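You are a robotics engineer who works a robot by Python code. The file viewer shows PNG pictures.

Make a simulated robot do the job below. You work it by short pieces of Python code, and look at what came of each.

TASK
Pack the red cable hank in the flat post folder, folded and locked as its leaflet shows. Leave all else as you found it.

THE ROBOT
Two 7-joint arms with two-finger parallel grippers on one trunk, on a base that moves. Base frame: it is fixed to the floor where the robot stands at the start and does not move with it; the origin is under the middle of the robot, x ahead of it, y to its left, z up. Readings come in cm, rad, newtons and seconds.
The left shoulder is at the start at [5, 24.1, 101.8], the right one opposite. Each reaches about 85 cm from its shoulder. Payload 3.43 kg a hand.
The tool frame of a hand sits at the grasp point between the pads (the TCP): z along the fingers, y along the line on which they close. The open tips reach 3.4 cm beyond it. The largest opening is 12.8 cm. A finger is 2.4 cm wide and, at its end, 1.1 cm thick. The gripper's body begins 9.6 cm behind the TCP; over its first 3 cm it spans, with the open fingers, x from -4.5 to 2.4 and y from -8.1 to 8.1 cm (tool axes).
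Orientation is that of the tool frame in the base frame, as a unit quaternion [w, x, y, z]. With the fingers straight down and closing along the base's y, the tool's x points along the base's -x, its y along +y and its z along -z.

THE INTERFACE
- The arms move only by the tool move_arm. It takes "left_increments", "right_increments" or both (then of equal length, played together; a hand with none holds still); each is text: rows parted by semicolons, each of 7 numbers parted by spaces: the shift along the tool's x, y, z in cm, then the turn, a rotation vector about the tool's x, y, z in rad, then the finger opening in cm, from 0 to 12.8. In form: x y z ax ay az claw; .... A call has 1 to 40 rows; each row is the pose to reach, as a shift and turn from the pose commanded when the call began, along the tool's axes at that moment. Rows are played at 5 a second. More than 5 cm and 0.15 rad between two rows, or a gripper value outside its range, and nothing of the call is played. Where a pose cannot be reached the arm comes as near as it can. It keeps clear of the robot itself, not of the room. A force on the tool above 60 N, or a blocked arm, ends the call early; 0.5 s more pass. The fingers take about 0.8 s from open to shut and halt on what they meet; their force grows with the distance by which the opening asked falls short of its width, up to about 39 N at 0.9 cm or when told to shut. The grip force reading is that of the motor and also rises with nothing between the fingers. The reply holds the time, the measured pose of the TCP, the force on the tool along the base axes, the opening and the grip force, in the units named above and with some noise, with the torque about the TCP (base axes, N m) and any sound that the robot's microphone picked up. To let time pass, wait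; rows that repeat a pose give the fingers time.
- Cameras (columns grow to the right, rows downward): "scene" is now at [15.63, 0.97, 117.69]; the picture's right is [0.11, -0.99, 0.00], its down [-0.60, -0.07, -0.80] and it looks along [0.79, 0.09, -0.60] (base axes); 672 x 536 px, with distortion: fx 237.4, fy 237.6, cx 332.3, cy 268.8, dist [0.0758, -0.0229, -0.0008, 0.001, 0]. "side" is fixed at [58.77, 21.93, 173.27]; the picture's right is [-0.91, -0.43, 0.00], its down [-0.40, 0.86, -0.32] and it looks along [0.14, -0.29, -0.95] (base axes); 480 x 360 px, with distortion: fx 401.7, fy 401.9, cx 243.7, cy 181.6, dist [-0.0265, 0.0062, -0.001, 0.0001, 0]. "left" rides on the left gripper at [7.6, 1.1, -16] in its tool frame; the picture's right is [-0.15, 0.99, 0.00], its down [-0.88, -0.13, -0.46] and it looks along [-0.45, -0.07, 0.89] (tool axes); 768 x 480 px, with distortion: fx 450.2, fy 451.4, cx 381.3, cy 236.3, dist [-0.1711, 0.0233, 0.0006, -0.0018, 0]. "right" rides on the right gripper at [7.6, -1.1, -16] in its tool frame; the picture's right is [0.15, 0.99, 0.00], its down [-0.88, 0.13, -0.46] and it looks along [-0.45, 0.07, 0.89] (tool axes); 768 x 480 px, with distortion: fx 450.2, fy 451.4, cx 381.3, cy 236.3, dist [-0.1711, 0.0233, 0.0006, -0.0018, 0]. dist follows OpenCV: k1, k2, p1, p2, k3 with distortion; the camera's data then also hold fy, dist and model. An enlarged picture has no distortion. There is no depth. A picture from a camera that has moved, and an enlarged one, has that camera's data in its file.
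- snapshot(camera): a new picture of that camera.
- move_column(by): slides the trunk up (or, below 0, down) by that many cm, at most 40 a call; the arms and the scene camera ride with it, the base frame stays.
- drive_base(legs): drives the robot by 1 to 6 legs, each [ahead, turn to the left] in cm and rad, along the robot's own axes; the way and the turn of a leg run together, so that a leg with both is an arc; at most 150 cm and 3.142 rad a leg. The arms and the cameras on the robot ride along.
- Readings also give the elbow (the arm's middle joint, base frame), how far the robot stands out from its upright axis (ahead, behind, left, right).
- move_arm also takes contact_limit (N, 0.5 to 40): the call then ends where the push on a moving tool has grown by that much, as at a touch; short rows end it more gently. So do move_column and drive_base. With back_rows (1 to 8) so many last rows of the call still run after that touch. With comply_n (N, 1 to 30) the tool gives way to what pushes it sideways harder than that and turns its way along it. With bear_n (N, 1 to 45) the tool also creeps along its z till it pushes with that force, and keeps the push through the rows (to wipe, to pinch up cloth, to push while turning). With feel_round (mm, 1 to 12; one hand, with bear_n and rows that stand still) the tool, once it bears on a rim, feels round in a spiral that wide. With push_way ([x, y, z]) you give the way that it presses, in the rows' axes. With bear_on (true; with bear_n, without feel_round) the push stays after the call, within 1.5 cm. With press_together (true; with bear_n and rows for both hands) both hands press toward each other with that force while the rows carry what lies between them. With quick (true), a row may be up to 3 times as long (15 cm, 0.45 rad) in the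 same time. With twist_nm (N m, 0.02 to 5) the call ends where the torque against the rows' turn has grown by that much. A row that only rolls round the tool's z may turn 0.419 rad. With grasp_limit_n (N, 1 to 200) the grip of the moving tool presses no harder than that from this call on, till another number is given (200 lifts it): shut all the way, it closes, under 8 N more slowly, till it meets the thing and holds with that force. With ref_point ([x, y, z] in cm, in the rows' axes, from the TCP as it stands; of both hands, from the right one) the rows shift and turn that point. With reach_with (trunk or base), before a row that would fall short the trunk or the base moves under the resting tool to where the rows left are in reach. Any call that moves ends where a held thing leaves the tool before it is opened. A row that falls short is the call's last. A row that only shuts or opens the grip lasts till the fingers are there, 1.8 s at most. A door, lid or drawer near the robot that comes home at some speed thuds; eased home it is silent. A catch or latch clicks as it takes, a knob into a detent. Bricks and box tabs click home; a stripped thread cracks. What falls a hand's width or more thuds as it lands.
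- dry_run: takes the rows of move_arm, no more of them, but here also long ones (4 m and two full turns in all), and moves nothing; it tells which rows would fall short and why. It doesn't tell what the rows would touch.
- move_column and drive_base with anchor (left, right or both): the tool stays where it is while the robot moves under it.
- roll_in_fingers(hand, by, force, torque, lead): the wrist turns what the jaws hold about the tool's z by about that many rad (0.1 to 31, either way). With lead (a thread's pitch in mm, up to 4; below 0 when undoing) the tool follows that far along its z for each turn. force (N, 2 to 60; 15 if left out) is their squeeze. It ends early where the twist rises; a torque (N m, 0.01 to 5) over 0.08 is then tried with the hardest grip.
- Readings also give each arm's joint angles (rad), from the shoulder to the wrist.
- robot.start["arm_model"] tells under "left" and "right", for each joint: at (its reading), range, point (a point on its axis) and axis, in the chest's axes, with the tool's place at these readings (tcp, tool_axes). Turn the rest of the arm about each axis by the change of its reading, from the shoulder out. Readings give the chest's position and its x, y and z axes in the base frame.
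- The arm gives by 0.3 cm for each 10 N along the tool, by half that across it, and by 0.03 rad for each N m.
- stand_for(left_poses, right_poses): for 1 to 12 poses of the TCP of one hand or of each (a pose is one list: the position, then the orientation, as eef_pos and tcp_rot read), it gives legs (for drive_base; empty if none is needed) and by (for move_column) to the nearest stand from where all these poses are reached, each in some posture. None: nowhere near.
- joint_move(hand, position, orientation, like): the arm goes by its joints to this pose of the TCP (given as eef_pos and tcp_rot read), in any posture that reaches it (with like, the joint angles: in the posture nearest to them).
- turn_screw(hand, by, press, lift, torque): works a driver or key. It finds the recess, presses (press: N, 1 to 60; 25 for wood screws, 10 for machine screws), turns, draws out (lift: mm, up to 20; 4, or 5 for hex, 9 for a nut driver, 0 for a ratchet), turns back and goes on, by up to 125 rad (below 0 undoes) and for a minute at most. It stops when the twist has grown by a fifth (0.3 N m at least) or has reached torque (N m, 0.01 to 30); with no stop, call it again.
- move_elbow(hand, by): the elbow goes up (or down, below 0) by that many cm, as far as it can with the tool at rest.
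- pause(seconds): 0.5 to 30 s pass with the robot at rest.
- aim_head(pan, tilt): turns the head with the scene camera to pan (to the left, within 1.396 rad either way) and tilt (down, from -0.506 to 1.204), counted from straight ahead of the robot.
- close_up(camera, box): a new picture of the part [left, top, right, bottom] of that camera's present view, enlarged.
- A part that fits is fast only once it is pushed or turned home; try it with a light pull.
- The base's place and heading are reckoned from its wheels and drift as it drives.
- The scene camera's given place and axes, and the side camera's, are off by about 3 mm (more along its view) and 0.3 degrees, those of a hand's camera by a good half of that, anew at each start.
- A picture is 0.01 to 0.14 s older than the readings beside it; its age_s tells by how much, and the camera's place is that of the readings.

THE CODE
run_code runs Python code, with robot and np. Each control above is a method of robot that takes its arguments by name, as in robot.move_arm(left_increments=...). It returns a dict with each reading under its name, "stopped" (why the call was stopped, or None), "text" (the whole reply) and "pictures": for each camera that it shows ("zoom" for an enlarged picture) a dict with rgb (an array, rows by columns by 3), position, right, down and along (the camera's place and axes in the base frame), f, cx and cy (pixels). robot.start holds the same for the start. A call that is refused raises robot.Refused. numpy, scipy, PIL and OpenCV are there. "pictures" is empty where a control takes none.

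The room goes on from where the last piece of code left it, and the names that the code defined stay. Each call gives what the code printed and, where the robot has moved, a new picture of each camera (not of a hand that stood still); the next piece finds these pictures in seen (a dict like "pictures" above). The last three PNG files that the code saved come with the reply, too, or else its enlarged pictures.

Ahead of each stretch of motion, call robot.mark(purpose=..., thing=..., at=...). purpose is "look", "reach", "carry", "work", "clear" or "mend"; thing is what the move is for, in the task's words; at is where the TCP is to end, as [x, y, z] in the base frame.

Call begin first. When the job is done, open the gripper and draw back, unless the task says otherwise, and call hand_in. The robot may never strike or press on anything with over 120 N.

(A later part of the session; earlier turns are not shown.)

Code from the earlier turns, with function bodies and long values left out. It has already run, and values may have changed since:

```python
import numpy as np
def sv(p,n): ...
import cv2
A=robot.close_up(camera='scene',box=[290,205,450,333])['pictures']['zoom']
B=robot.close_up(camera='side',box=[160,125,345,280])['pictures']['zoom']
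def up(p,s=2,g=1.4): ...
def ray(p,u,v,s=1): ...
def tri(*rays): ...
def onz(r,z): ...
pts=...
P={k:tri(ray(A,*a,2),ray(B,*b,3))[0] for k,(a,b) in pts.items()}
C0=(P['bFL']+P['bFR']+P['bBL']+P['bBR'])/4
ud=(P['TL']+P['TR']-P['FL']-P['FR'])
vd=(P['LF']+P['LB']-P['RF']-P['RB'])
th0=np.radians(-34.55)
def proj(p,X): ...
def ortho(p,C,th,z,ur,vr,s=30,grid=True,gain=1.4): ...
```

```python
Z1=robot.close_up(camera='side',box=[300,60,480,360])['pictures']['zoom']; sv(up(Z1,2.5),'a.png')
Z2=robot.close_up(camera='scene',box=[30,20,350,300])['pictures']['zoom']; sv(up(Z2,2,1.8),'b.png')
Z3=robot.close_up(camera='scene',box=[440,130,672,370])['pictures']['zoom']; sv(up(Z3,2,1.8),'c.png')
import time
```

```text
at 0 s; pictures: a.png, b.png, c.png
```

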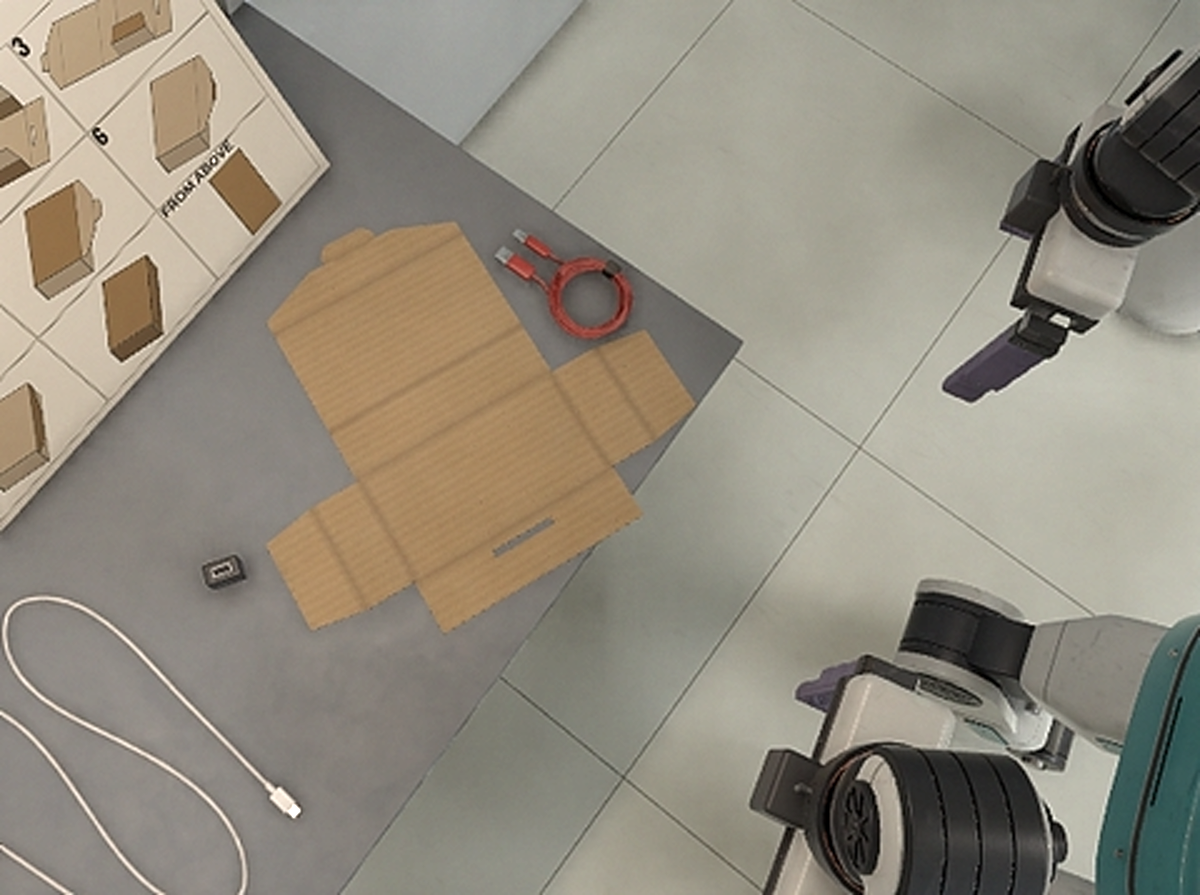

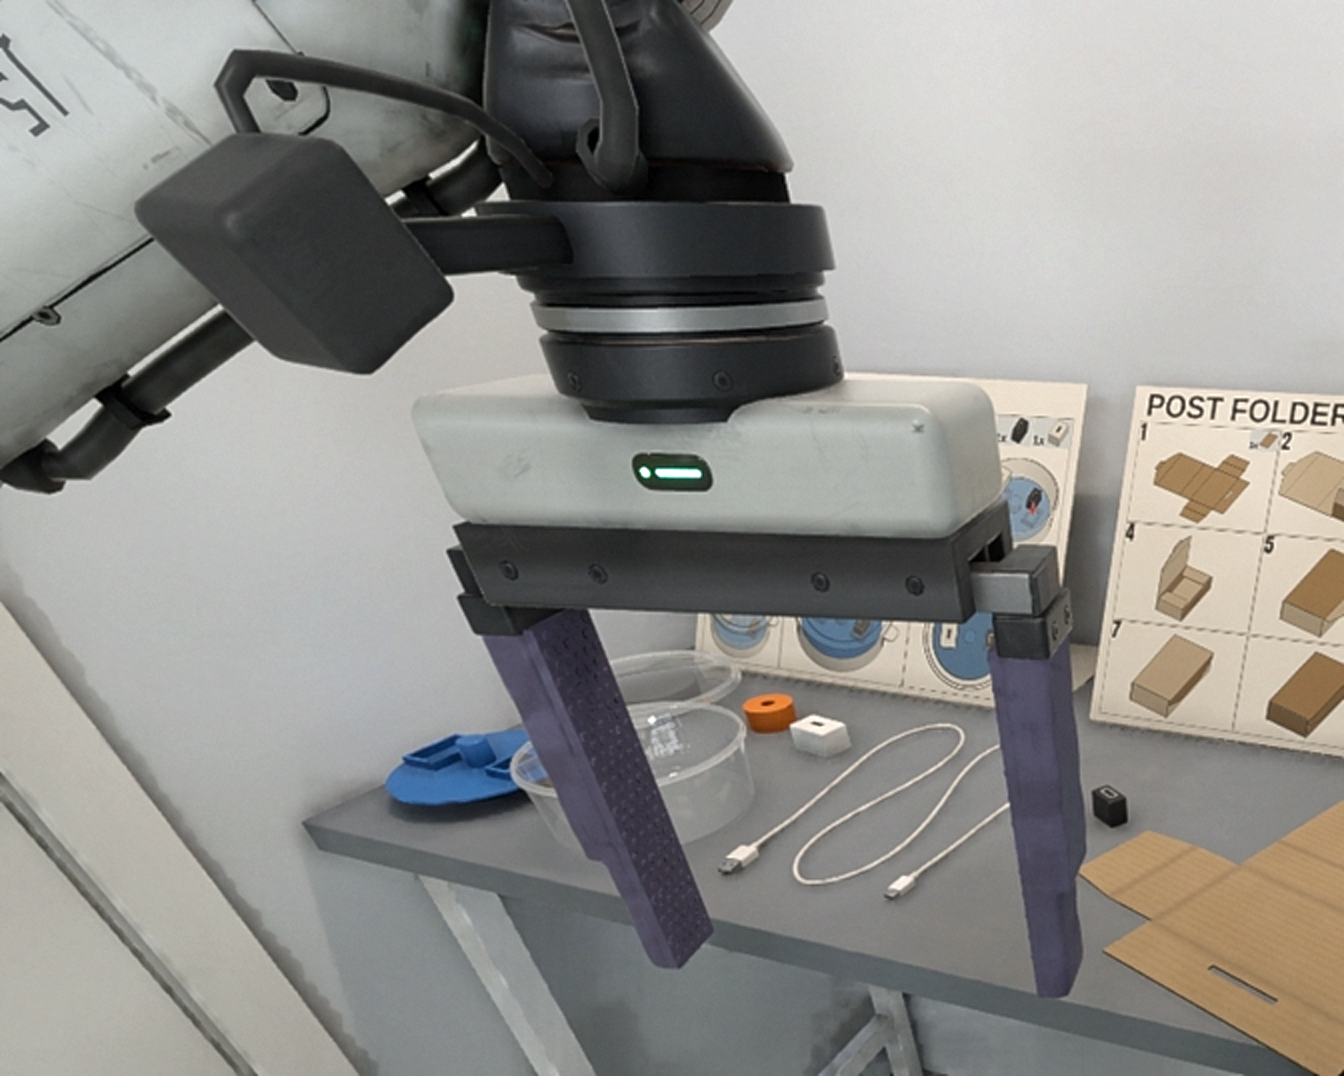

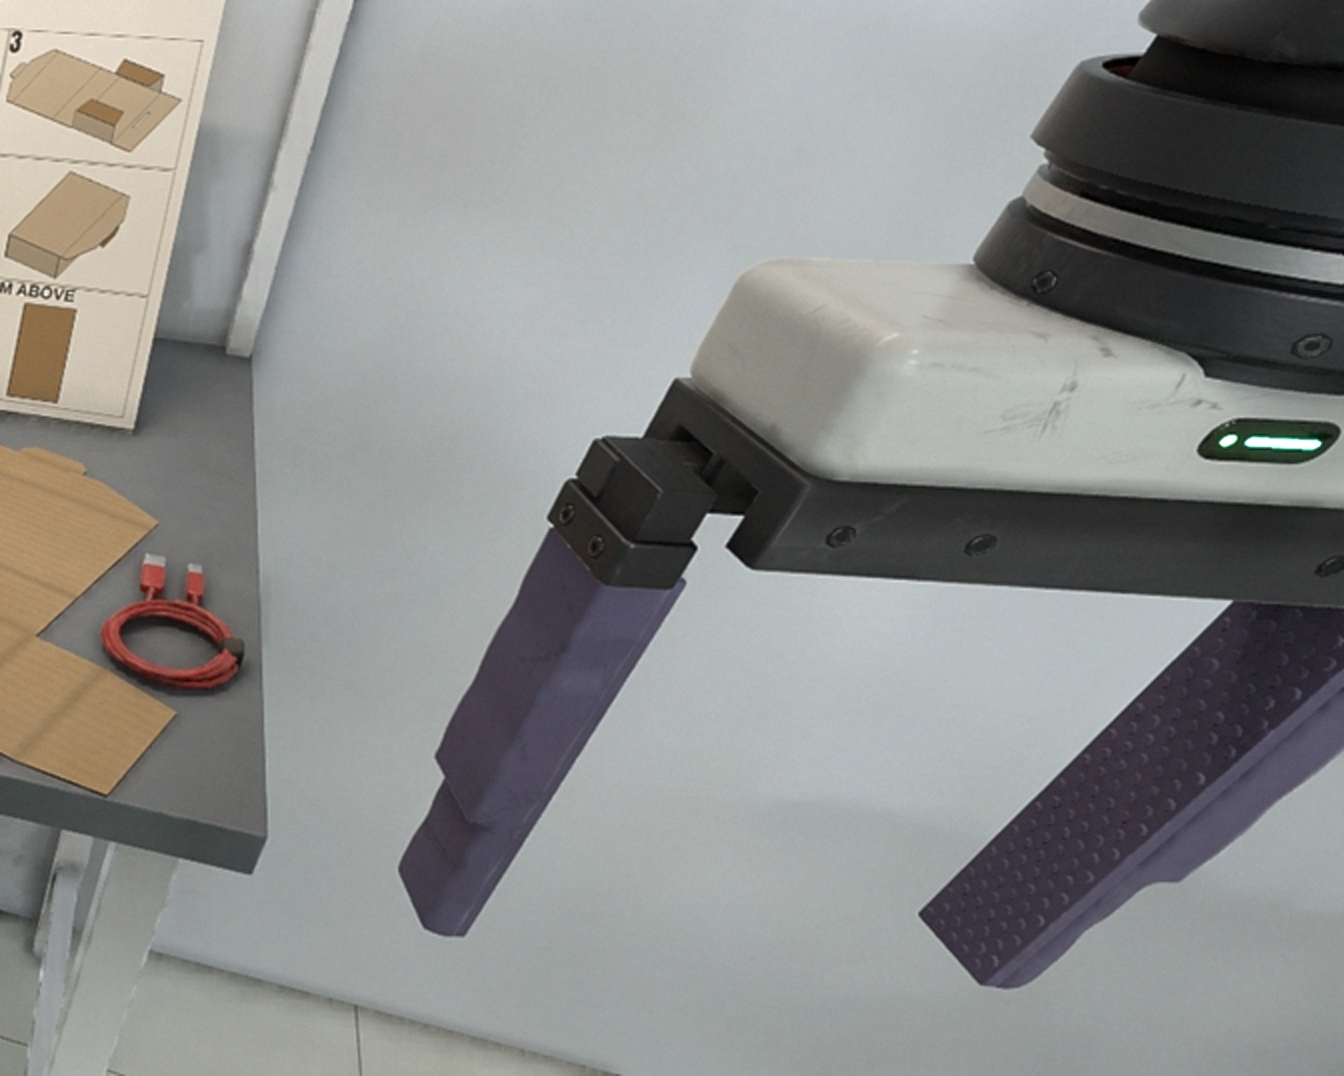

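```python
print('wall foot',onz(ray(Z1,585,0,2.5),0),onz(ray(Z1,460,145,2.5),0))
S0=robot.start['pictures']['scene']
for uv in [(420,346),(660,409),(383,435),(200,367),(668,440)]: print(uv,onz(ray(S0,*uv),0))
for z in (79.6,79.3):
    print(z,'side',[onz(ray(B,*uv,3),z)[:2] for uv in [(1301,346),(803,0),(772,1073)]],'scene',[onz(ray(A,*uv,2),z)[:2] for uv in [(1294,935),(1267,60),(40,634)]])
Z4=robot.close_up(camera='scene',box=[330,260,500,450])['pictures']['zoom']; sv(up(Z4,1.5,1.8),'a.png')
Z5=robot.close_up(camera='scene',box=[392,245,452,295])['pictures']['zoom']; sv(up(Z5,1.5,1.8),'b.png')
from scipy.spatial.transform import Rotation as Rot, Slerp
def q2R(q): return Rot.from_quat([q[1],q[2],q[3],q[0]]).as_matrix()
def R2q(R):
    q=Rot.from_matrix(R).as_quat(); return [float(q[3]),float(q[0]),float(q[1]),float(q[2])]
def rot(ax,deg): ax=np.array(ax,float); return Rot.from_rotvec(ax/np.linalg.norm(ax)*np.radians(deg)).as_matrix()
def Rzx(z,x):
    z=np.array(z,float);z/=np.linalg.norm(z);x=np.array(x,float);x-=z*(x@z);x/=np.linalg.norm(x);return np.stack([x,np.cross(z,x),z],1)
ST=robot.start
cmd={h:(np.array(ST[h+'_eef_pos'],float),q2R(ST[h+'_tcp_rot']),12.8) for h in('left','right')}
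def rows(h,L,base=None):
    p0,R0,_=base or cmd[h]; out=[]
    for p,R,g in L:
        d=R0.T@(p-p0); a=Rot.from_matrix(R0.T@R).as_rotvec()
        out.append('%.4f %.4f %.4f %.5f %.5f %.5f %.3f'%(*d,*a,g))
    return '; '.join(out)
def dry(left=None,right=None):
    kw={}
    if left: kw['left_increments']=rows('left',left)
    if right: kw['right_increments']=rows('right',right)
    try: return robot.dry_run(**kw)
    except robot.Refused as e: return {'text':'REFUSED '+str(e)}
EZ=np.array([0,0,1.])
Rh=Rzx([1,0,0],[0,0,1])
r=dry(right=[(np.array([x,-8,84.]),Rh,1) for x in (65,60,55,52,49,46,43,40,37)]); print(r['text']); print(r.keys())
```

```text
wall foot [ 93.9 -99.6   0. ] [101.37 -64.99   0.  ]
(420, 346) [103.62 -39.22   0.  ]
(660, 409) [  83.49 -138.13   -0.  ]
(383, 435) [ 57.71 -15.66   0.  ]
(200, 367) [78.11 77.55  0.  ]
(668, 440) [  70.18 -130.71    0.  ]
79.6 side [array([ 52.28, -18.29]), array([ 74.05, -23.25]), array([58.93, 12.87])] scene [array([ 51.92, -18.29]), array([106.18, -30.49]), array([59.85, 15.51])]
79.3 side [array([ 52.26, -18.42]), array([ 74.1, -23.4]), array([58.93, 12.84])] scene [array([ 52.21, -18.44]), array([106.89, -30.74]), array([60.2 , 15.62])]
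right hand would fall short: row 1, 2, 3, 4, 5, 6, 7, 8, 9 (row 1: the arm would meet the robot's body; short by 12.0 cm and 1.134 rad; no clear posture reaches the last pose from here; it does with the base -10.0 cm ahead and 0.0 to the left; it does with the tool turned by [0.0, -0.367, 0.367] rad about the base axes; with reach_with the robot looks for a place from which the rows are in reach)
dict_keys(['stopped', 'text', 'right hand would fall short', 'pictures'])
at 0 s; pictures: scene, side, a.png, b.png
```

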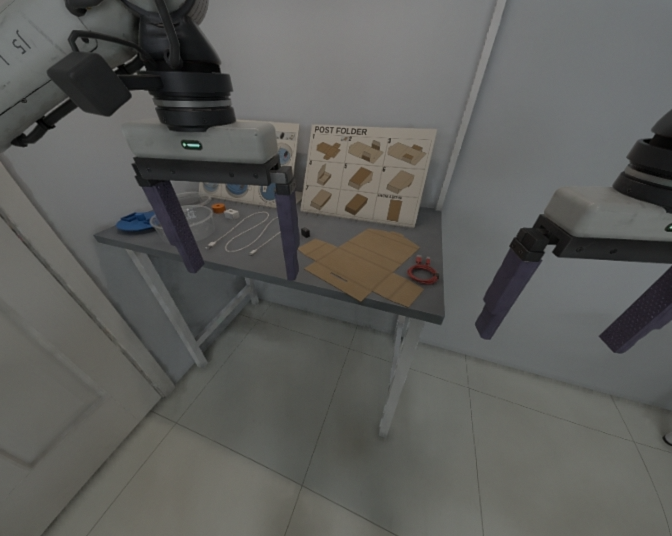

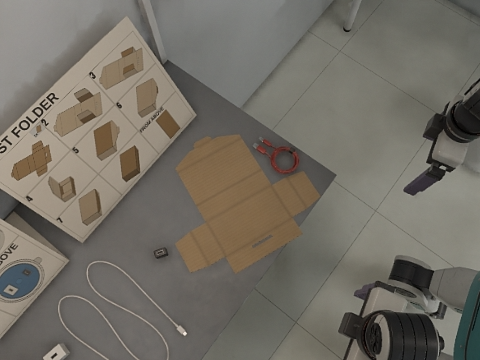

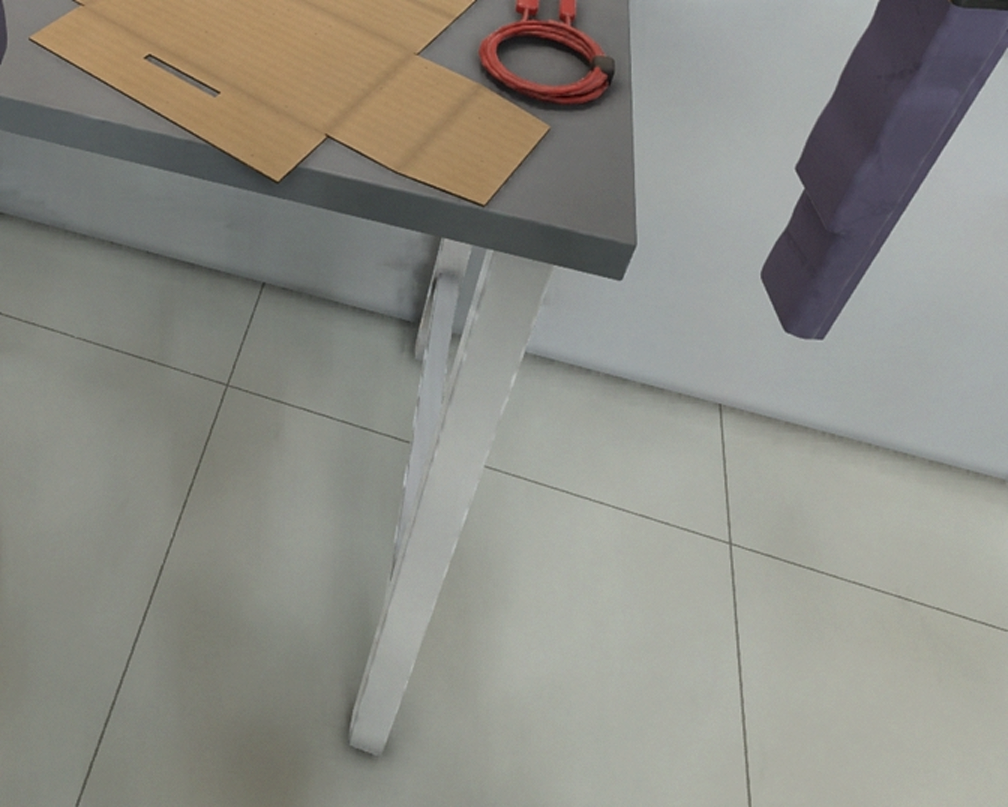

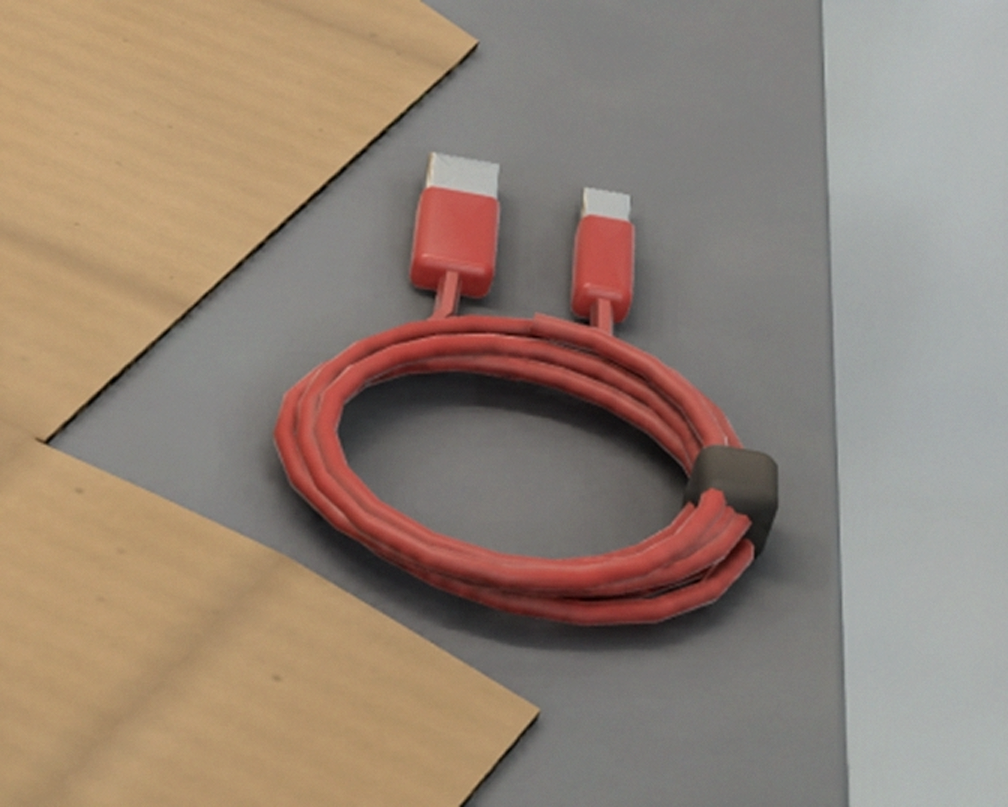

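```python
AM=robot.start['arm_model']
def _rv(a,t):
    K=np.array([[0,-a[2],a[1]],[a[2],0,-a[0]],[-a[1],a[0],0]]);return np.eye(3)+np.sin(t)*K+(1-np.cos(t))*K@K
MD={h:dict(at=np.array(m['at']),rg=np.array(m['range']),pt=np.array(m['point']),ax=np.array([np.array(a)/np.linalg.norm(a) for a in m['axis']]),tcp=np.array(m['tcp']),R=np.array(m['tool_axes']).T) for h,m in AM.items()}
def fk(h,q):
    m=MD[h];R=np.eye(3);t=np.zeros(3);ps=[];axs=[]
    for i in range(7):
        ps.append(R@m['pt'][i]+t);axs.append(R@m['ax'][i])
        Ri=_rv(m['ax'][i],q[i]-m['at'][i]); t=R@(m['pt'][i]-Ri@m['pt'][i])+t; R=R@Ri
    return R@m['tcp']+t,R@m['R'],np.array(ps),np.array(axs)
def ik(h,p,R,q0,it=60,k=0.1):
    m=MD[h];q=np.array(q0,float);mid=m['rg'].mean(1);half=(m['rg'][:,1]-m['rg'][:,0])/2
    for i in range(it):
        x,Rc,ps,axs=fk(h,q)
        e=np.r_[(p-x)/25,Rot.from_matrix(R@Rc.T).as_rotvec()]
        J=np.vstack([np.cross(axs,x-ps).T/25,axs.T])
        Ji=J.T@np.linalg.inv(J@J.T+1e-3*np.eye(6))
        g=-k*((q-mid)/half)**5 if i<it-8 else np.zeros(7)
        dq=Ji@e+(np.eye(7)-Ji@J)@g
        q=np.clip(q+dq*min(1,0.3/(np.abs(dq).max()+1e-9)),m['rg'][:,0],m['rg'][:,1])
    x,Rc,ps,axs=fk(h,q)
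    return q,np.linalg.norm(p-x)+25*np.linalg.norm(Rot.from_matrix(R@Rc.T).as_rotvec()),ps
t=time.time()
for y in (0,-10,-20,-30,-40):
    for x in (40,50,60):
        r=robot.stand_for(right_poses=[[x,y,84]+R2q(Rh)])
        print(x,y,r['text'].replace('\n',' | '))
print(time.time()-t)
```

```text
40 0 legs: [] | by: 10.0
50 0 legs: [] | by: 0.0
60 0 legs: [] | by: 0.0
40 -10 legs: [] | by: 10.0
50 -10 legs: [] | by: 0.0
60 -10 legs: [] | by: 0.0
40 -20 legs: [] | by: 10.0
50 -20 legs: [] | by: 0.0
60 -20 legs: [] | by: 0.0
40 -30 legs: [] | by: 10.0
50 -30 legs: [] | by: 0.0
60 -30 legs: [] | by: 0.0
40 -40 legs: [] | by: 0.0
50 -40 legs: [] | by: 0.0
60 -40 legs: [] | by: 0.0
2.8652637004852295
at 0 s; pictures: scene, side
```

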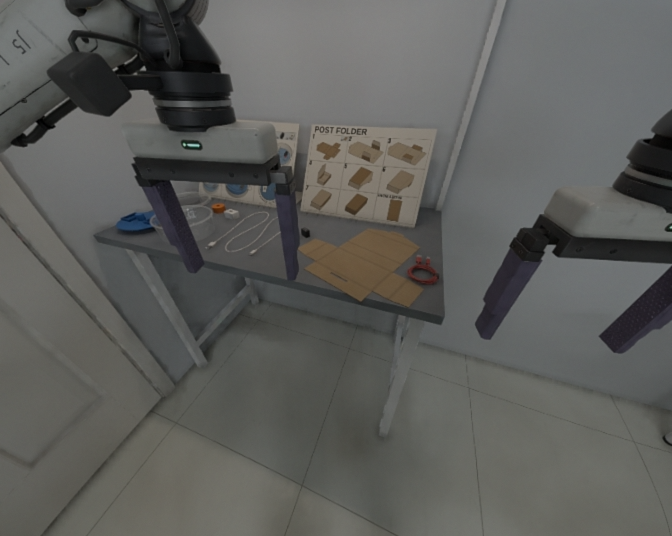

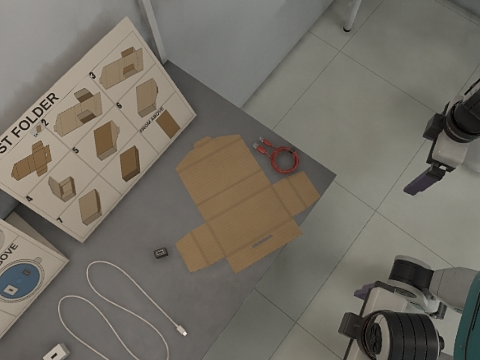

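```python
ZT=79.5; thT=np.radians(-12.6)
def frame(th): return np.array([np.cos(th),np.sin(th),0]),np.array([-np.sin(th),np.cos(th),0])
TU,TV=frame(thT); CORN=np.array([52.2,-18.35,ZT])
Cb=CORN+2.0*TU+6.5*TV; U,V=TU,TV
def W(u,v,z): return Cb+u*U+v*V+z*EZ
def D(u,v,z): return u*U+v*V+z*EZ
def tip(p,R,g): return (np.array(p,float)-3.4*R[:,2],R,g)
def seg(a,b,ds=4.0,da=0.13,n=None):
    rv=Rot.from_matrix(b[1]@a[1].T).as_rotvec()
    n=n or max(1,int(np.ceil(max(np.linalg.norm(b[0]-a[0])/ds,np.linalg.norm(rv)/da))))
    return [(a[0]+(b[0]-a[0])*t,Rot.from_rotvec(rv*t).as_matrix()@a[1],a[2]+(b[2]-a[2])*t) for t in np.arange(1,n+1)/n]
def about(a,c,ax,deg,g=None):
    Q=rot(ax,deg); return (c+Q@(a[0]-c),Q@a[1],a[2] if g is None else g)
def down(yaw,lean=0): return rot(EZ,yaw)@rot([0,1,0],-lean)@np.diag([-1.,1,-1])
def simul(h,keys,chest,q0=None,start=None,verbose=True):
    q=np.array(q0 if q0 is not None else ST[h+'_joint angles']); x,R,_,_=fk(h,q); a=(x+chest,R,0); bad=[]
    for name,b in keys:
        worst=0
        for p,R,g in seg(a,b,5,0.2):
            q,e,ps=ik(h,p-chest,R,q,it=20,k=0.15); worst=max(worst,e)
        a=b
        if verbose: print('%-10s'%name,q,'err %.1f worst %.1f'%(e,worst),'elb',(ps[3]+chest).round(0),'wr',(ps[5]+chest).round(0))
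        if worst>0.5: bad.append(name)
    return bad
def wing(s,xs):
    a=tip(W(-2.3,s*15.75,0.1),Rzx(U,xs*V),1); h1=W(0,s*9.05,0.1)
    b=about(a,h1,U,s*110); h2=h1+rot(U,s*110)@(s*4.45*V)
    return [('pre',(a[0]-3*U,a[1],1)),('flat',a),('w55',about(a,h1,U,s*55)),('w110',b),('f55',about(b,h2,U,s*55)),('f110',about(b,h2,U,s*110))]
for dz in (5,):
    ch=np.array([0,0,101.85+dz])
    for sg in (1,-1):
        print('RIGHT',dz,sg)
        K=[('pick',tip([65.6,-16.4,79.9],down(-14,15),8)),('wait',tip(W(0,-24,8),down(-12.6+sg*60,15),8)),('place',tip(W(0,-sg*2.7,0.3),down(-12.6+sg*90,15),8)),('hold',tip(W(0,-sg*2.7,0.3),down(-12.6+sg*90,15 if sg>0 else 0),8))]+wing(-1,-sg)
        simul('right',K,ch)
        print('LEFT',dz,sg)
        K=[('d0',tip([69.5,2,79.9],down(-34.5,30),8)),('d1',tip(W(1.5,2,0.3),down(-12.6,30),8))]+wing(1,sg)
        simul('left',K,ch)
```

```text
RIGHT 5 1
pick       [ 1.64  0.34 -1.73  1.06 -1.67  1.33 -2.15] err 0.0 worst 0.0 elb [ 35. -33. 108.] wr [ 59. -15. 106.]
wait       [ 1.55  1.19 -1.33  1.64 -1.47  1.55 -3.  ] err 12.5 worst 12.5 elb [ 18. -52. 107.] wr [ 46. -41. 114.]
place      [ 1.42  0.65 -1.37  1.44 -1.56  1.44 -3.  ] err 18.0 worst 18.0 elb [ 31. -41. 103.] wr [ 53. -22. 106.]
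hold       [ 1.42  0.65 -1.37  1.44 -1.56  1.44 -3.  ] err 18.0 worst 18.0 elb [ 31. -41. 103.] wr [ 53. -22. 106.]
pre        [ 1.61  0.09 -2.57  2.28 -2.86  2.01 -1.68] err 21.7 worst 21.7 elb [ 36. -26. 107.] wr [ 20. -11.  86.]
flat       [ 1.65  0.17 -2.57  2.2  -2.86  2.01 -1.74] err 16.8 worst 16.8 elb [ 36. -28. 108.] wr [ 24. -12.  85.]
w55        [ 1.8   0.16 -2.57  2.3  -2.86  2.01 -2.79] err 12.7 worst 16.2 elb [ 35. -28. 112.] wr [ 24. -12.  89.]
w110       [ 2.07 -0.4  -2.57  2.23 -2.32  1.72 -3.  ] err 25.0 worst 25.0 elb [ 30. -11. 119.] wr [22. -5. 91.]
f55        [ 1.92 -0.4  -2.57  1.9  -1.99  1.76 -3.  ] err 47.2 worst 47.2 elb [ 32. -11. 115.] wr [28.  0. 87.]
f110       [ 0.68 -0.18 -2.57  0.45 -2.86  2.01 -3.  ] err 91.0 worst 92.9 elb [ 23. -18.  82.] wr [32. -7. 56.]
LEFT 5 1
d0         [ 1.54  0.23 -1.64  1.   -1.66  0.97 -2.93] err 0.0 worst 0.0 elb [ 36.  29. 106.] wr [ 58.  10. 103.]
d1         [ 1.65 -0.06 -1.79  1.31 -1.95  1.18 -1.87] err 0.0 worst 0.0 elb [ 36.  20. 109.] wr [ 44.  -8. 103.]
pre        [ 1.72 -0.29 -2.57  1.97 -2.86  1.82 -1.78] err 13.6 worst 13.6 elb [ 34.  14. 110.] wr [24.  2. 84.]
flat       [ 1.72 -0.26 -2.57  1.88 -2.86  1.72 -1.81] err 13.2 worst 13.2 elb [ 35.  15. 110.] wr [27.  2. 84.]
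w55        [ 1.88 -0.29 -2.57  1.97 -2.86  1.7  -2.82] err 7.9 worst 12.2 elb [ 34.  14. 114.] wr [28.  2. 87.]
w110       [ 2.04 -0.4  -2.57  1.86 -2.59  1.6  -3.  ] err 28.4 worst 28.4 elb [ 31.  11. 118.] wr [31. -1. 91.]
f55        [ 1.47 -0.4  -2.57  1.25 -2.46  2.01 -3.  ] err 64.5 worst 64.5 elb [ 33.  11. 102.] wr [35. -7. 79.]
f110       [ 0.64 -0.32 -2.56  0.33 -2.86  2.01 -3.  ] err 101.6 worst 101.6 elb [21. 13. 82.] wr [31. -0. 58.]
RIGHT 5 -1
pick       [ 1.64  0.34 -1.73  1.06 -1.67  1.33 -2.15] err 0.0 worst 0.0 elb [ 35. -33. 108.] wr [ 59. -15. 106.]
wait       [ 1.91  0.92 -1.82  1.66 -1.61  1.68 -1.17] err 0.0 worst 0.0 elb [ 24. -48. 113.] wr [ 48. -29. 114.]
place      [ 1.68  0.04 -1.86  0.89 -1.44  1.65 -0.53] err 0.0 worst 0.0 elb [ 36. -23. 110.] wr [ 58.  -3. 106.]
hold       [ 1.67  0.29 -1.75  1.17 -1.43  1.47 -0.49] err 0.0 worst 0.0 elb [ 35. -31. 109.] wr [ 56. -10. 107.]
pre        [ 1.61  0.09 -2.57  2.27 -2.86  2.01  1.46] err 21.6 worst 21.6 elb [ 36. -26. 106.] wr [ 20. -11.  86.]
flat       [ 1.65  0.17 -2.57  2.2  -2.86  2.01  1.4 ] err 16.8 worst 16.8 elb [ 36. -28. 108.] wr [ 24. -12.  85.]
w55        [ 1.8   0.16 -2.57  2.3  -2.86  2.01  0.35] err 12.4 worst 16.1 elb [ 35. -28. 112.] wr [ 24. -12.  89.]
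w110       [ 1.77  0.07 -2.57  2.2  -2.86  2.01 -0.72] err 6.2 worst 11.1 elb [ 36. -25. 111.] wr [ 25. -10.  87.]
f55        [ 1.72  0.04 -2.57  2.13 -2.86  2.01 -1.69] err 5.8 worst 6.1 elb [ 36. -24. 110.] wr [26. -9. 86.]
f110       [ 1.66  0.03 -2.57  2.09 -2.86  2.01 -2.62] err 7.0 worst 7.0 elb [ 36. -24. 108.] wr [25. -9. 84.]
LEFT 5 -1
d0         [ 1.54  0.23 -1.64  1.   -1.66  0.97 -2.93] err 0.0 worst 0.0 elb [ 36.  29. 106.] wr [ 58.  10. 103.]
d1         [ 1.65 -0.06 -1.79  1.31 -1.95  1.18 -1.87] err 0.0 worst 0.0 elb [ 36.  20. 109.] wr [ 44.  -8. 103.]
pre        [ 1.72 -0.28 -2.57  1.97 -2.86  1.82  1.36] err 13.6 worst 22.0 elb [ 34.  14. 110.] wr [24.  2. 84.]
flat       [ 1.72 -0.26 -2.57  1.88 -2.86  1.72  1.33] err 13.2 worst 13.2 elb [ 35.  15. 110.] wr [27.  2. 84.]
w55        [ 1.88 -0.28 -2.57  1.97 -2.86  1.7   0.32] err 7.6 worst 12.2 elb [ 34.  15. 114.] wr [28.  2. 87.]
w110       [ 1.86 -0.36 -2.57  1.88 -2.86  1.7  -0.76] err 1.5 worst 6.4 elb [ 33.  12. 113.] wr [28. -0. 86.]
f55        [ 1.8  -0.39 -2.57  1.81 -2.86  1.7  -1.74] err 1.5 worst 1.5 elb [ 33.  11. 111.] wr [28. -2. 85.]
f110       [ 1.73 -0.4  -2.57  1.77 -2.86  1.71 -2.68] err 3.5 worst 3.5 elb [ 33.  11. 110.] wr [27. -2. 83.]
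at 0 s; pictures: none, as the robot has not moved
```

```python
rng=np.random.default_rng(0)
def sols(h,pose,chest,n=25,k=0.3):
    m=MD[h];out=[]
    for i in range(n):
        q,e,ps=ik(h,pose[0]-chest,pose[1],rng.uniform(m['rg'][:,0],m['rg'][:,1])*0.8,it=70,k=k)
        if e<0.1:
            mg=np.min(np.minimum(q-m['rg'][:,0],m['rg'][:,1]-q))
            if all(np.abs(q-o[1]).max()>0.35 for o in out): out.append((mg,q,ps[3]+chest))
    out.sort(key=lambda o:-o[0]); return out
ch=np.array([0,0,106.85])
for h,s in(('right',-1),('left',1)):
    for nm,p in wing(s,-1)[:1]+wing(s,-1)[3:4]:
        print(h,nm,p[0])
        for o in sols(h,p,ch)[:7]: print('  %.2f'%o[0],o[1],o[2].round(0))
```

```text
right pre [ 43.64 -25.92  79.6 ]
  0.33 [-0.02  0.85 -0.95  2.19 -1.17 -1.29  0.13] [  6. -46.  85.]
  0.33 [-0.5   0.23 -0.26  2.19 -1.38 -0.56 -0.14] [ -8. -31.  79.]
  0.19 [-0.55 -0.12 -0.05  2.19  1.76  0.2   2.81] [ -9. -20.  80.]
  0.16 [-0.56 -0.24  0.01  2.19 -1.2  -0.08 -0.57] [ -9. -17.  80.]
  0.14 [-0.55 -0.26  0.02  2.19  2.05  0.06  2.45] [ -9. -16.  80.]
  0.11 [-0.55 -0.29  0.04  2.19 -0.81 -0.04 -0.98] [ -9. -15.  81.]
  0.09 [-0.55 -0.31  0.05  2.19 -0.31 -0.03 -1.49] [ -9. -15.  81.]
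right w110 [ 48.53 -17.8   85.9 ]
  0.32 [ 0.01  0.39 -0.74  2.19  2.05  1.13  0.84] [  7. -35.  78.]
  0.32 [ 0.19  0.53 -0.94  2.19 -1.03 -1.33 -2.18] [ 11. -38.  80.]
left pre [50.52  4.83 79.6 ]
  0.58 [ 0.13  0.39 -0.92  1.93  2.04  0.76 -0.17] [10. 34. 78.]
  0.25 [ 1.05  0.5  -1.98  1.93 -0.76 -1.47 -2.75] [29. 37. 92.]
  0.24 [-0.27 -0.16 -0.35  1.93 -0.56 -0.16  1.89] [-1. 18. 77.]
  0.15 [-0.3  -0.25 -0.29  1.93  0.   -0.13  1.25] [-2. 16. 78.]
  0.07 [-0.32 -0.33 -0.24  1.93 -2.6   0.16 -2.49] [-2. 14. 79.]
left w110 [51.48 -4.6  85.9 ]
  0.61 [ 0.49  0.21 -1.22  1.88  2.25  1.12 -2.2 ] [20. 29. 80.]
  0.53 [ 0.32  0.13 -1.04  1.88 -0.96 -0.96  0.81] [16. 26. 78.]
at 0 s; pictures: none, as the robot has not moved
```

```python
for dz in (12,20):
    ch=np.array([0,0,101.85+dz])
    for h,s in(('right',-1),('left',1)):
        w=wing(s,-1)
        for nm,p in (w[1],w[3],w[5]):
            print(dz,h,nm,p[0])
            for o in sols(h,p,ch,n=16)[:4]: print('  %.2f'%o[0],o[1],o[2].round(0))
def sh(L,d): return [(p+np.array(d,float),R,g) for p,R,g in L]
for dz in (0,6,12,20):
    K=[tip([65.6,-16.4,79.9],down(-14,15),8),tip(W(0,-24,8),down(-12.6-60,15),8),tip(W(0,2.7,0.3),down(-12.6-90,0),8)]+[p for n,p in wing(-1,1)]
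    print(dz,dry(right=sh(K,[0,0,-dz]))['text'])
```

```text
12 right flat [ 46.57 -26.57  79.6 ]
  0.63 [ 0.1   0.78 -1.07  1.89 -1.21 -1.26  0.34] [  8. -45.  91.]
  0.20 [ 0.1   0.78 -1.07  1.89  1.93  1.26 -2.8 ] [  8. -45.  91.]
  0.12 [-0.42 -0.28  0.13  1.89 -0.12  0.14 -1.65] [ -5. -16.  86.]
  0.01 [-0.4  -0.39  0.22  1.89  2.33 -0.2   2.11] [ -4. -13.  87.]
12 right w110 [ 48.53 -17.8   85.9 ]
  0.52 [-0.12  0.32 -0.67  1.99  1.83  0.96  1.07] [  3. -33.  84.]
  0.52 [ 0.07  0.49 -0.91  1.99 -1.2  -1.2  -1.99] [  8. -37.  86.]
12 right f110 [ 48.74 -16.86  82.34]
  0.65 [-0.07  0.32 -0.75  1.86  1.76  1.01 -0.71] [  4. -33.  84.]
  0.59 [-0.14  0.25 -0.65  1.86 -1.44 -0.91  2.41] [  2. -31.  84.]
  0.39 [-0.29 -0.02 -0.39  1.86  1.48  0.59 -0.74] [ -2. -23.  84.]
  0.09 [-0.38 -0.32 -0.16  1.86  1.03  0.28 -0.5 ] [ -4. -14.  86.]
12 left flat [53.44  4.17 79.6 ]
  0.56 [ 0.01  0.16 -0.67  1.61  1.6   0.46  0.11] [ 7. 28. 83.]
  0.34 [ 0.84  0.43 -1.84  1.61 -0.92 -1.28 -2.66] [26. 35. 94.]
  0.25 [-0.15 -0.15 -0.32  1.61 -2.32 -0.11 -2.58] [ 2. 19. 83.]
  0.22 [-0.17 -0.18 -0.29  1.61  0.47  0.09  0.88] [ 2. 18. 84.]
12 left w110 [51.48 -4.6  85.9 ]
  0.51 [ 0.2   0.11 -1.    1.69 -1.21 -0.81  1.03] [12. 26. 84.]
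12 left f110 [51.27 -5.53 82.34]
  0.53 [ 0.29  0.13 -1.14  1.56 -1.26 -0.9  -0.69] [15. 26. 84.]
  0.41 [ 0.09  0.01 -0.88  1.56  1.7   0.67  2.38] [ 9. 23. 83.]
20 right flat [ 46.57 -26.57  79.6 ]
  0.90 [-0.13  0.5  -0.73  1.56 -1.58 -0.99  0.53] [  3. -38.  94.]
  0.41 [ 0.04  0.62 -1.02  1.56  1.74  1.18 -2.59] [  7. -41.  96.]
  0.26 [-0.35 -0.14  0.07  1.56  0.28  0.4  -1.94] [ -4. -20.  92.]
20 right w110 [ 48.53 -17.8   85.9 ]
  0.80 [ 0.07  0.45 -0.97  1.71 -1.34 -1.18 -1.72] [  8. -36.  93.]
  0.59 [-0.19  0.19 -0.56  1.71  1.51  0.81  1.39] [  1. -29.  91.]
20 right f110 [ 48.74 -16.86  82.34]
  0.50 [-0.19  0.1  -0.52  1.55  1.32  0.78 -0.37] [  1. -26.  91.]
  0.26 [-0.03  0.3  -0.82  1.55 -1.54 -1.04  2.74] [  5. -32.  92.]
  0.00 [-0.31 -0.31 -0.07  1.55 -2.7  -0.42 -3.  ] [ -2. -14.  93.]
20 left flat [53.44  4.17 79.6 ]
  0.66 [ 0.24  0.26 -1.06  1.27  1.51  0.77  0.56] [13. 30. 93.]
  0.47 [ 0.11  0.16 -0.81  1.27 -1.9  -0.61 -2.53] [10. 28. 91.]
  0.44 [ 0.42  0.32 -1.38  1.27 -1.39 -0.97 -2.56] [18. 32. 95.]
  0.33 [-0.05 -0.07 -0.41  1.27  0.51  0.38  1.  ] [ 5. 21. 91.]
20 left w110 [51.48 -4.6  85.9 ]
  0.53 [ 0.27  0.13 -1.15  1.41 -1.39 -0.87  1.42] [14. 26. 92.]
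  0.45 [ 0.14  0.05 -0.95  1.41  1.58  0.71 -1.75] [10. 24. 91.]
  0.21 [-0.08 -0.19 -0.57  1.41  1.06  0.39 -1.59] [ 4. 17. 92.]
20 left f110 [51.27 -5.53 82.34]
  0.48 [ 0.3   0.08 -1.21  1.24 -1.47 -0.91 -0.34] [15. 25. 92.]
0 right hand would fall short: row 4, 5, 6, 7, 8, 9 (row 4: joint 3, 5 at its end (1 is at the shoulder); short by 5.7 cm and 0.489 rad; another posture of the arm reaches the last pose; with reach_with the robot looks for a place from which the rows are in reach)
6 right hand would fall short: row 4, 5, 6, 7, 8, 9 (row 4: joint 3, 5 at its end (1 is at the shoulder); short by 7.0 cm and 0.611 rad; another posture of the arm reaches the last pose; with reach_with the robot looks for a place from which the rows are in reach)
12 right hand would fall short: row 4, 5, 6, 7, 8, 9 (row 4: joint 3, 5 at its end (1 is at the shoulder); short by 8.1 cm and 0.681 rad; another posture of the arm reaches the last pose; with reach_with the robot looks for a place from which the rows are in reach)
20 right hand would fall short: row 4, 5, 6, 7, 8, 9 (row 4: joint 3, 5 at its end (1 is at the shoulder); short by 9.4 cm and 0.803 rad; another posture of the arm reaches the last pose; with reach_with the robot looks for a place from which the rows are in reach)
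at 0 s; pictures: scene, side
```

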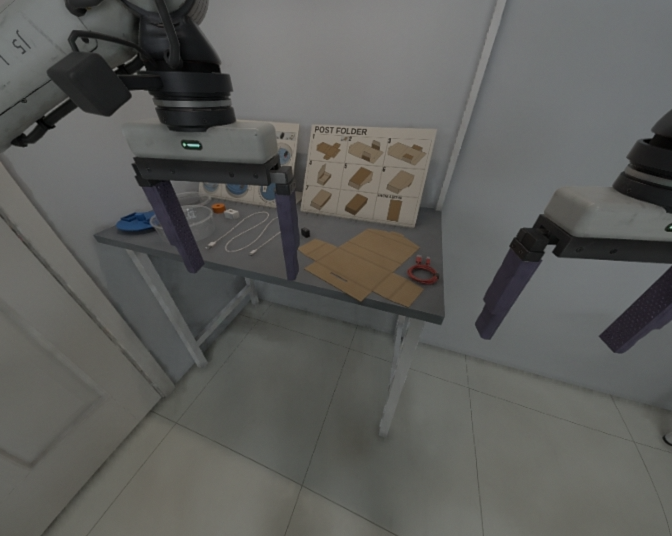

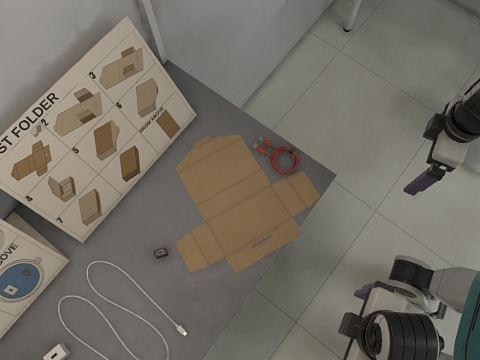

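```python
def short(t): return t.replace('; with reach_with the robot looks for a place from which the rows are in reach','')[:260]
for dz in (-4,0,4,8):
  for back in (0,5):
    K=[(np.array([55,-30,92.]),down(-100,20),1),(np.array([82,-30,102.]),Rzx([1,0,0],[0,1,0]),1),(np.array([72,-25,115.]),Rzx([1,0,1],[0,1,0]),1),(np.array([60,-25,108.]),Rzx([1,0,0.9],[0,1,0]),1)]
    K+=sh([p for n,p in wing(-1,1)],[back,0,-dz])
    print(dz,back,short(dry(right=K)['text']))
```

```text
-4 0 right hand would fall short: row 2, 3, 4, 5, 6, 7, 8, 9, 10 (row 2: joint 5 at its end (1 is at the shoulder); short by 1.8 cm and 0.105 rad; another posture of the arm reaches the last pose)
-4 5 right hand would fall short: row 2, 3, 4, 5, 6, 7, 8, 9, 10 (row 2: joint 5 at its end (1 is at the shoulder); short by 1.8 cm and 0.105 rad; another posture of the arm reaches the last pose)
0 0 right hand would fall short: row 2, 3, 4, 5, 6, 7, 8, 9, 10 (row 2: joint 5 at its end (1 is at the shoulder); short by 1.8 cm and 0.105 rad; another posture of the arm reaches the last pose)
0 5 right hand would fall short: row 2, 3, 4, 5, 6, 7, 8, 9, 10 (row 2: joint 5 at its end (1 is at the shoulder); short by 1.8 cm and 0.105 rad; another posture of the arm reaches the last pose)
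4 0 right hand would fall short: row 2, 3, 4, 5, 6, 7, 8, 9, 10 (row 2: joint 5 at its end (1 is at the shoulder); short by 1.8 cm and 0.105 rad; another posture of the arm reaches the last pose)
4 5 right hand would fall short: row 2, 3, 4, 5, 6, 7, 8, 9, 10 (row 2: joint 5 at its end (1 is at the shoulder); short by 1.8 cm and 0.105 rad; another posture of the arm reaches the last pose)
8 0 right hand would fall short: row 2, 3, 4, 5, 6, 7, 8, 9, 10 (row 2: joint 5 at its end (1 is at the shoulder); short by 1.8 cm and 0.105 rad; another posture of the arm reaches the last pose)
8 5 right hand would fall short: row 2, 3, 4, 5, 6, 7, 8, 9, 10 (row 2: joint 5 at its end (1 is at the shoulder); short by 1.8 cm and 0.105 rad; another posture of the arm reaches the last pose)
at 0 s; pictures: scene, side
```

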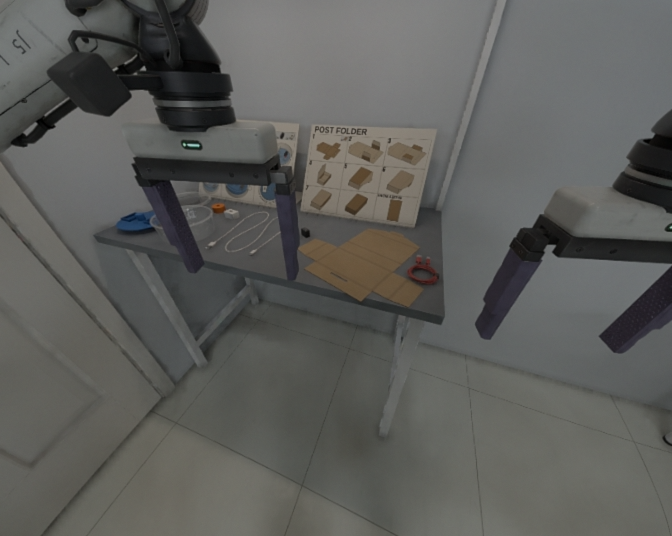

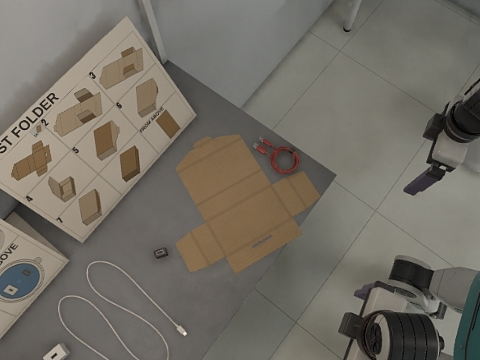

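```python
def jpath(h,q0,q1,chest,n=14,g=1):
    out=[]
    for t in np.arange(1,n+1)/n:
        x,R,_,_=fk(h,np.array(q0)*(1-t)+np.array(q1)*t); out.append((x+chest,R,g))
    return out
ch0=np.array([0,0,101.85])
for dz in (-4,0,4,8):
  for q2 in (0.15,0.4):
    w=sh([p for n,p in wing(-1,1)],[0,0,-dz])
    q1,e,_=ik('right',w[3][0]-ch0,w[3][1],[0,q2,-0.7,2.1,-1.2,-0.9,1.0],k=0)
    qm=np.array([0.6,0.6,-0.7,1.9,-1.2,0.3,-0.3])
    K=jpath('right',ST['right_joint angles'],qm,ch0,10)+jpath('right',qm,q1,ch0,10)+[w[2],w[1],w[0]]+w[1:]
    print(dz,q1,short(dry(right=K)['text']))
```

```text
-4 [ 0.06  0.2  -0.61  2.38 -0.91 -1.17  0.41] right hand would fall short: row 12, 13, 14, 15, 16, 17, 18, 19, 21, 22, 23, 24, 25, 26, 28 (row 12: joint 3, 5 at its end (1 is at the shoulder); short by 0.2 cm and 0.82 rad; another posture of the arm reaches the last pose)
-4 [ 0.11  0.27 -0.66  2.38 -0.9  -1.23  0.47] right hand would fall short: row 12, 13, 14, 15, 16, 17, 18, 19, 21, 22, 23, 24, 25, 26, 28 (row 12: joint 3, 5 at its end (1 is at the shoulder); short by 0.3 cm and 0.82 rad; another posture of the arm reaches the last pose)
0 [-0.02  0.24 -0.62  2.31 -1.   -1.08  0.57] right hand would fall short: row 12, 13, 14, 15, 16, 17, 18, 19, 20, 21, 22, 23, 24, 25, 26, 27, 28 (row 12: joint 3, 5 at its end (1 is at the shoulder); short by 0.2 cm and 0.855 rad; another posture of the arm reaches the last pose)
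0 [ 0.03  0.3  -0.67  2.31 -0.99 -1.15  0.62] right hand would fall short: row 12, 13, 14, 15, 16, 17, 18, 19, 20, 21, 22, 23, 24, 25, 26, 27, 28 (row 12: joint 3, 5 at its end (1 is at the shoulder); short by 0.2 cm and 0.855 rad; another posture of the arm reaches the last pose)
4 [-0.08  0.27 -0.63  2.22 -1.11 -1.01  0.73] right hand would fall short: row 12, 13, 14, 15, 16, 17, 18, 19, 20, 21, 22, 23, 24, 25, 26, 27, 28 (row 12: joint 3, 5 at its end (1 is at the shoulder); short by 0.2 cm and 0.873 rad; another posture of the arm reaches the last pose)
4 [-0.03  0.33 -0.68  2.22 -1.09 -1.08  0.77] right hand would fall short: row 12, 13, 14, 15, 16, 17, 18, 19, 20, 21, 22, 23, 24, 25, 26, 27, 28 (row 12: joint 3, 5 at its end (1 is at the shoulder); short by 0.2 cm and 0.873 rad; another posture of the arm reaches the last pose)
8 [-0.11  0.29 -0.64  2.11 -1.21 -0.97  0.89] right hand would fall short: row 12, 13, 14, 15, 16, 17, 18, 19, 20, 21, 22, 23, 24, 25, 26, 27, 28 (row 12: joint 3, 5 at its end (1 is at the shoulder); short by 0.3 cm and 0.873 rad; another posture of the arm reaches the last pose)
8 [-0.07  0.35 -0.69  2.11 -1.19 -1.03  0.92] right hand would fall short: row 12, 13, 14, 15, 16, 17, 18, 19, 20, 21, 22, 23, 24, 25, 26, 27, 28 (row 12: joint 3, 5 at its end (1 is at the shoulder); short by 0.3 cm and 0.873 rad; another posture of the arm reaches the last pose)
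at 0 s; pictures: scene, side
```

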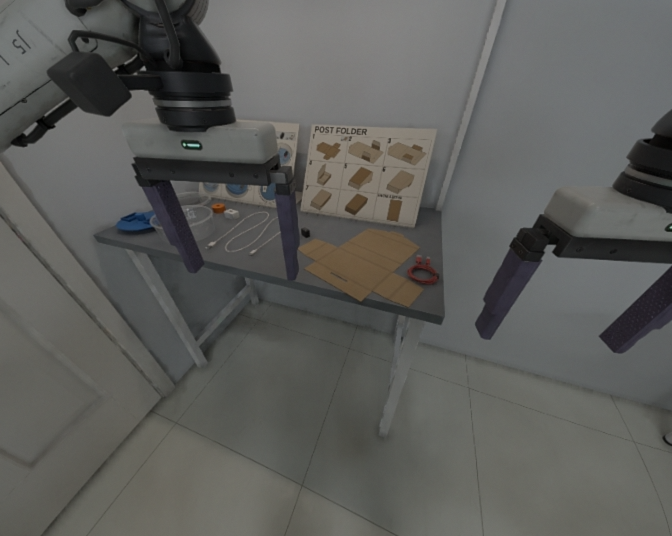

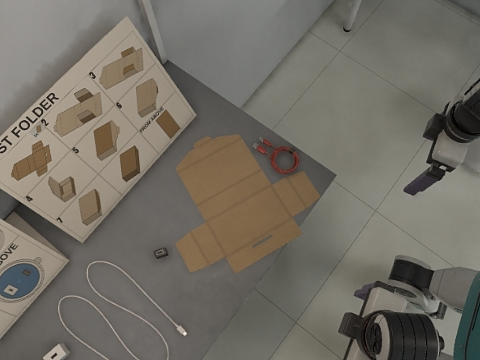

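```python
for dz in (-4,0,4,8):
    w=sh([p for n,p in wing(-1,-1)],[0,0,-dz])
    qs=[ST['right_joint angles'],[0.8,0.8,-0.3,1.9,-0.8,1.5,-1.0],[0.2,0.3,0.2,1.9,0.3,1.3,0],[0.0,0.2,0.0,2.0,1.4,1.3,0.5]]
    K=sum([jpath('right',qs[i],qs[i+1],ch0,5) for i in range(3)],[])
    K+=[w[3],w[2],w[1],w[0]]
    print(dz,short(dry(right=K)['text']))
    print(dz,short(dry(right=K[:16]+w[4:])['text']))
def PQ(a): return [float(x) for x in a[0]]+R2q(a[1])
Rk=[tip([65.6,-16.4,79.9],down(-14,15),8),tip(W(0,2.7,0.3),down(-102.6,15),8)]+[p for n,p in wing(-1,1)][0:6:2]+[wing(-1,1)[5][1]]+[tip(W(11,-7,0),Rzx(D(0.5,0.87,0),-U),1),tip(W(-9.5,0,4.7),Rzx(V,-U),1),tip(W(-8.5,0,3),Rzx(V,-EZ),1)]
Lk=[tip([69.5,2,79.9],down(-34.5,30),8)]+[p for n,p in wing(1,-1)][0:6:2]+[tip(W(-5,5.8,3),wing(1,-1)[5][1][1],1),tip(W(-5.3,5,0),Rzx(U,-V),1),tip(W(0,8,1.5),Rzx(D(0,-0.94,-0.34),EZ),1)]
for dz in (-4,0,4,8):
    print(dz,robot.stand_for(left_poses=[PQ(a) for a in sh(Lk,[0,0,-dz])])['text'].replace('\n',' '),'|',robot.stand_for(right_poses=[PQ(a) for a in sh(Rk,[0,0,-dz])])['text'].replace('\n',' '))
```

```text
-4 right hand would fall short: row 16, 17, 18, 19 (row 16: the arm would meet the robot's body; short by 25.4 cm and 4.328 rad; another posture of the arm reaches the last pose)
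-4 right hand would fall short: row 16, 17, 18 (row 16: the arm would meet the robot's body; short by 25.4 cm and 4.328 rad; another posture of the arm reaches the last pose)
0 right hand would fall short: row 16, 17, 18, 19 (row 16: the arm would meet the robot's body; short by 25.9 cm and 4.346 rad; another posture of the arm reaches the last pose)
0 right hand would fall short: row 16, 17, 18 (row 16: the arm would meet the robot's body; short by 25.9 cm and 4.346 rad; another posture of the arm reaches the last pose)
4 right hand would fall short: row 16, 17, 18, 19 (row 16: the arm would meet the robot's body; short by 26.7 cm and 4.346 rad; another posture of the arm reaches the last pose)
4 right hand would fall short: row 16, 17, 18 (row 16: the arm would meet the robot's body; short by 26.7 cm and 4.346 rad; another posture of the arm reaches the last pose)
8 right hand would fall short: row 16, 17, 18, 19 (row 16: the arm would meet the robot's body; short by 27.9 cm and 4.363 rad; another posture of the arm reaches the last pose)
8 right hand would fall short: row 16, 17, 18 (row 16: the arm would meet the robot's body; short by 27.9 cm and 4.363 rad; another posture of the arm reaches the last pose)
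-4 legs: [[0.0, -0.983], [27.04, 0.0], [0.0, 0.983]] by: 10.0 | legs: [[7.5, 0.0]] by: 10.0
0 legs: [[0.0, -0.262]] by: -10.0 | legs: [[7.5, 0.0]] by: 10.0
4 legs: [[0.0, -0.983], [27.04, 0.0], [0.0, 0.983]] by: 0.0 | legs: [[7.5, 0.0]] by: 0.0
8 legs: [[0.0, -0.524]] by: 0.0 | legs: [[7.5, 0.0]] by: 0.0
at 0 s; pictures: scene, side
```

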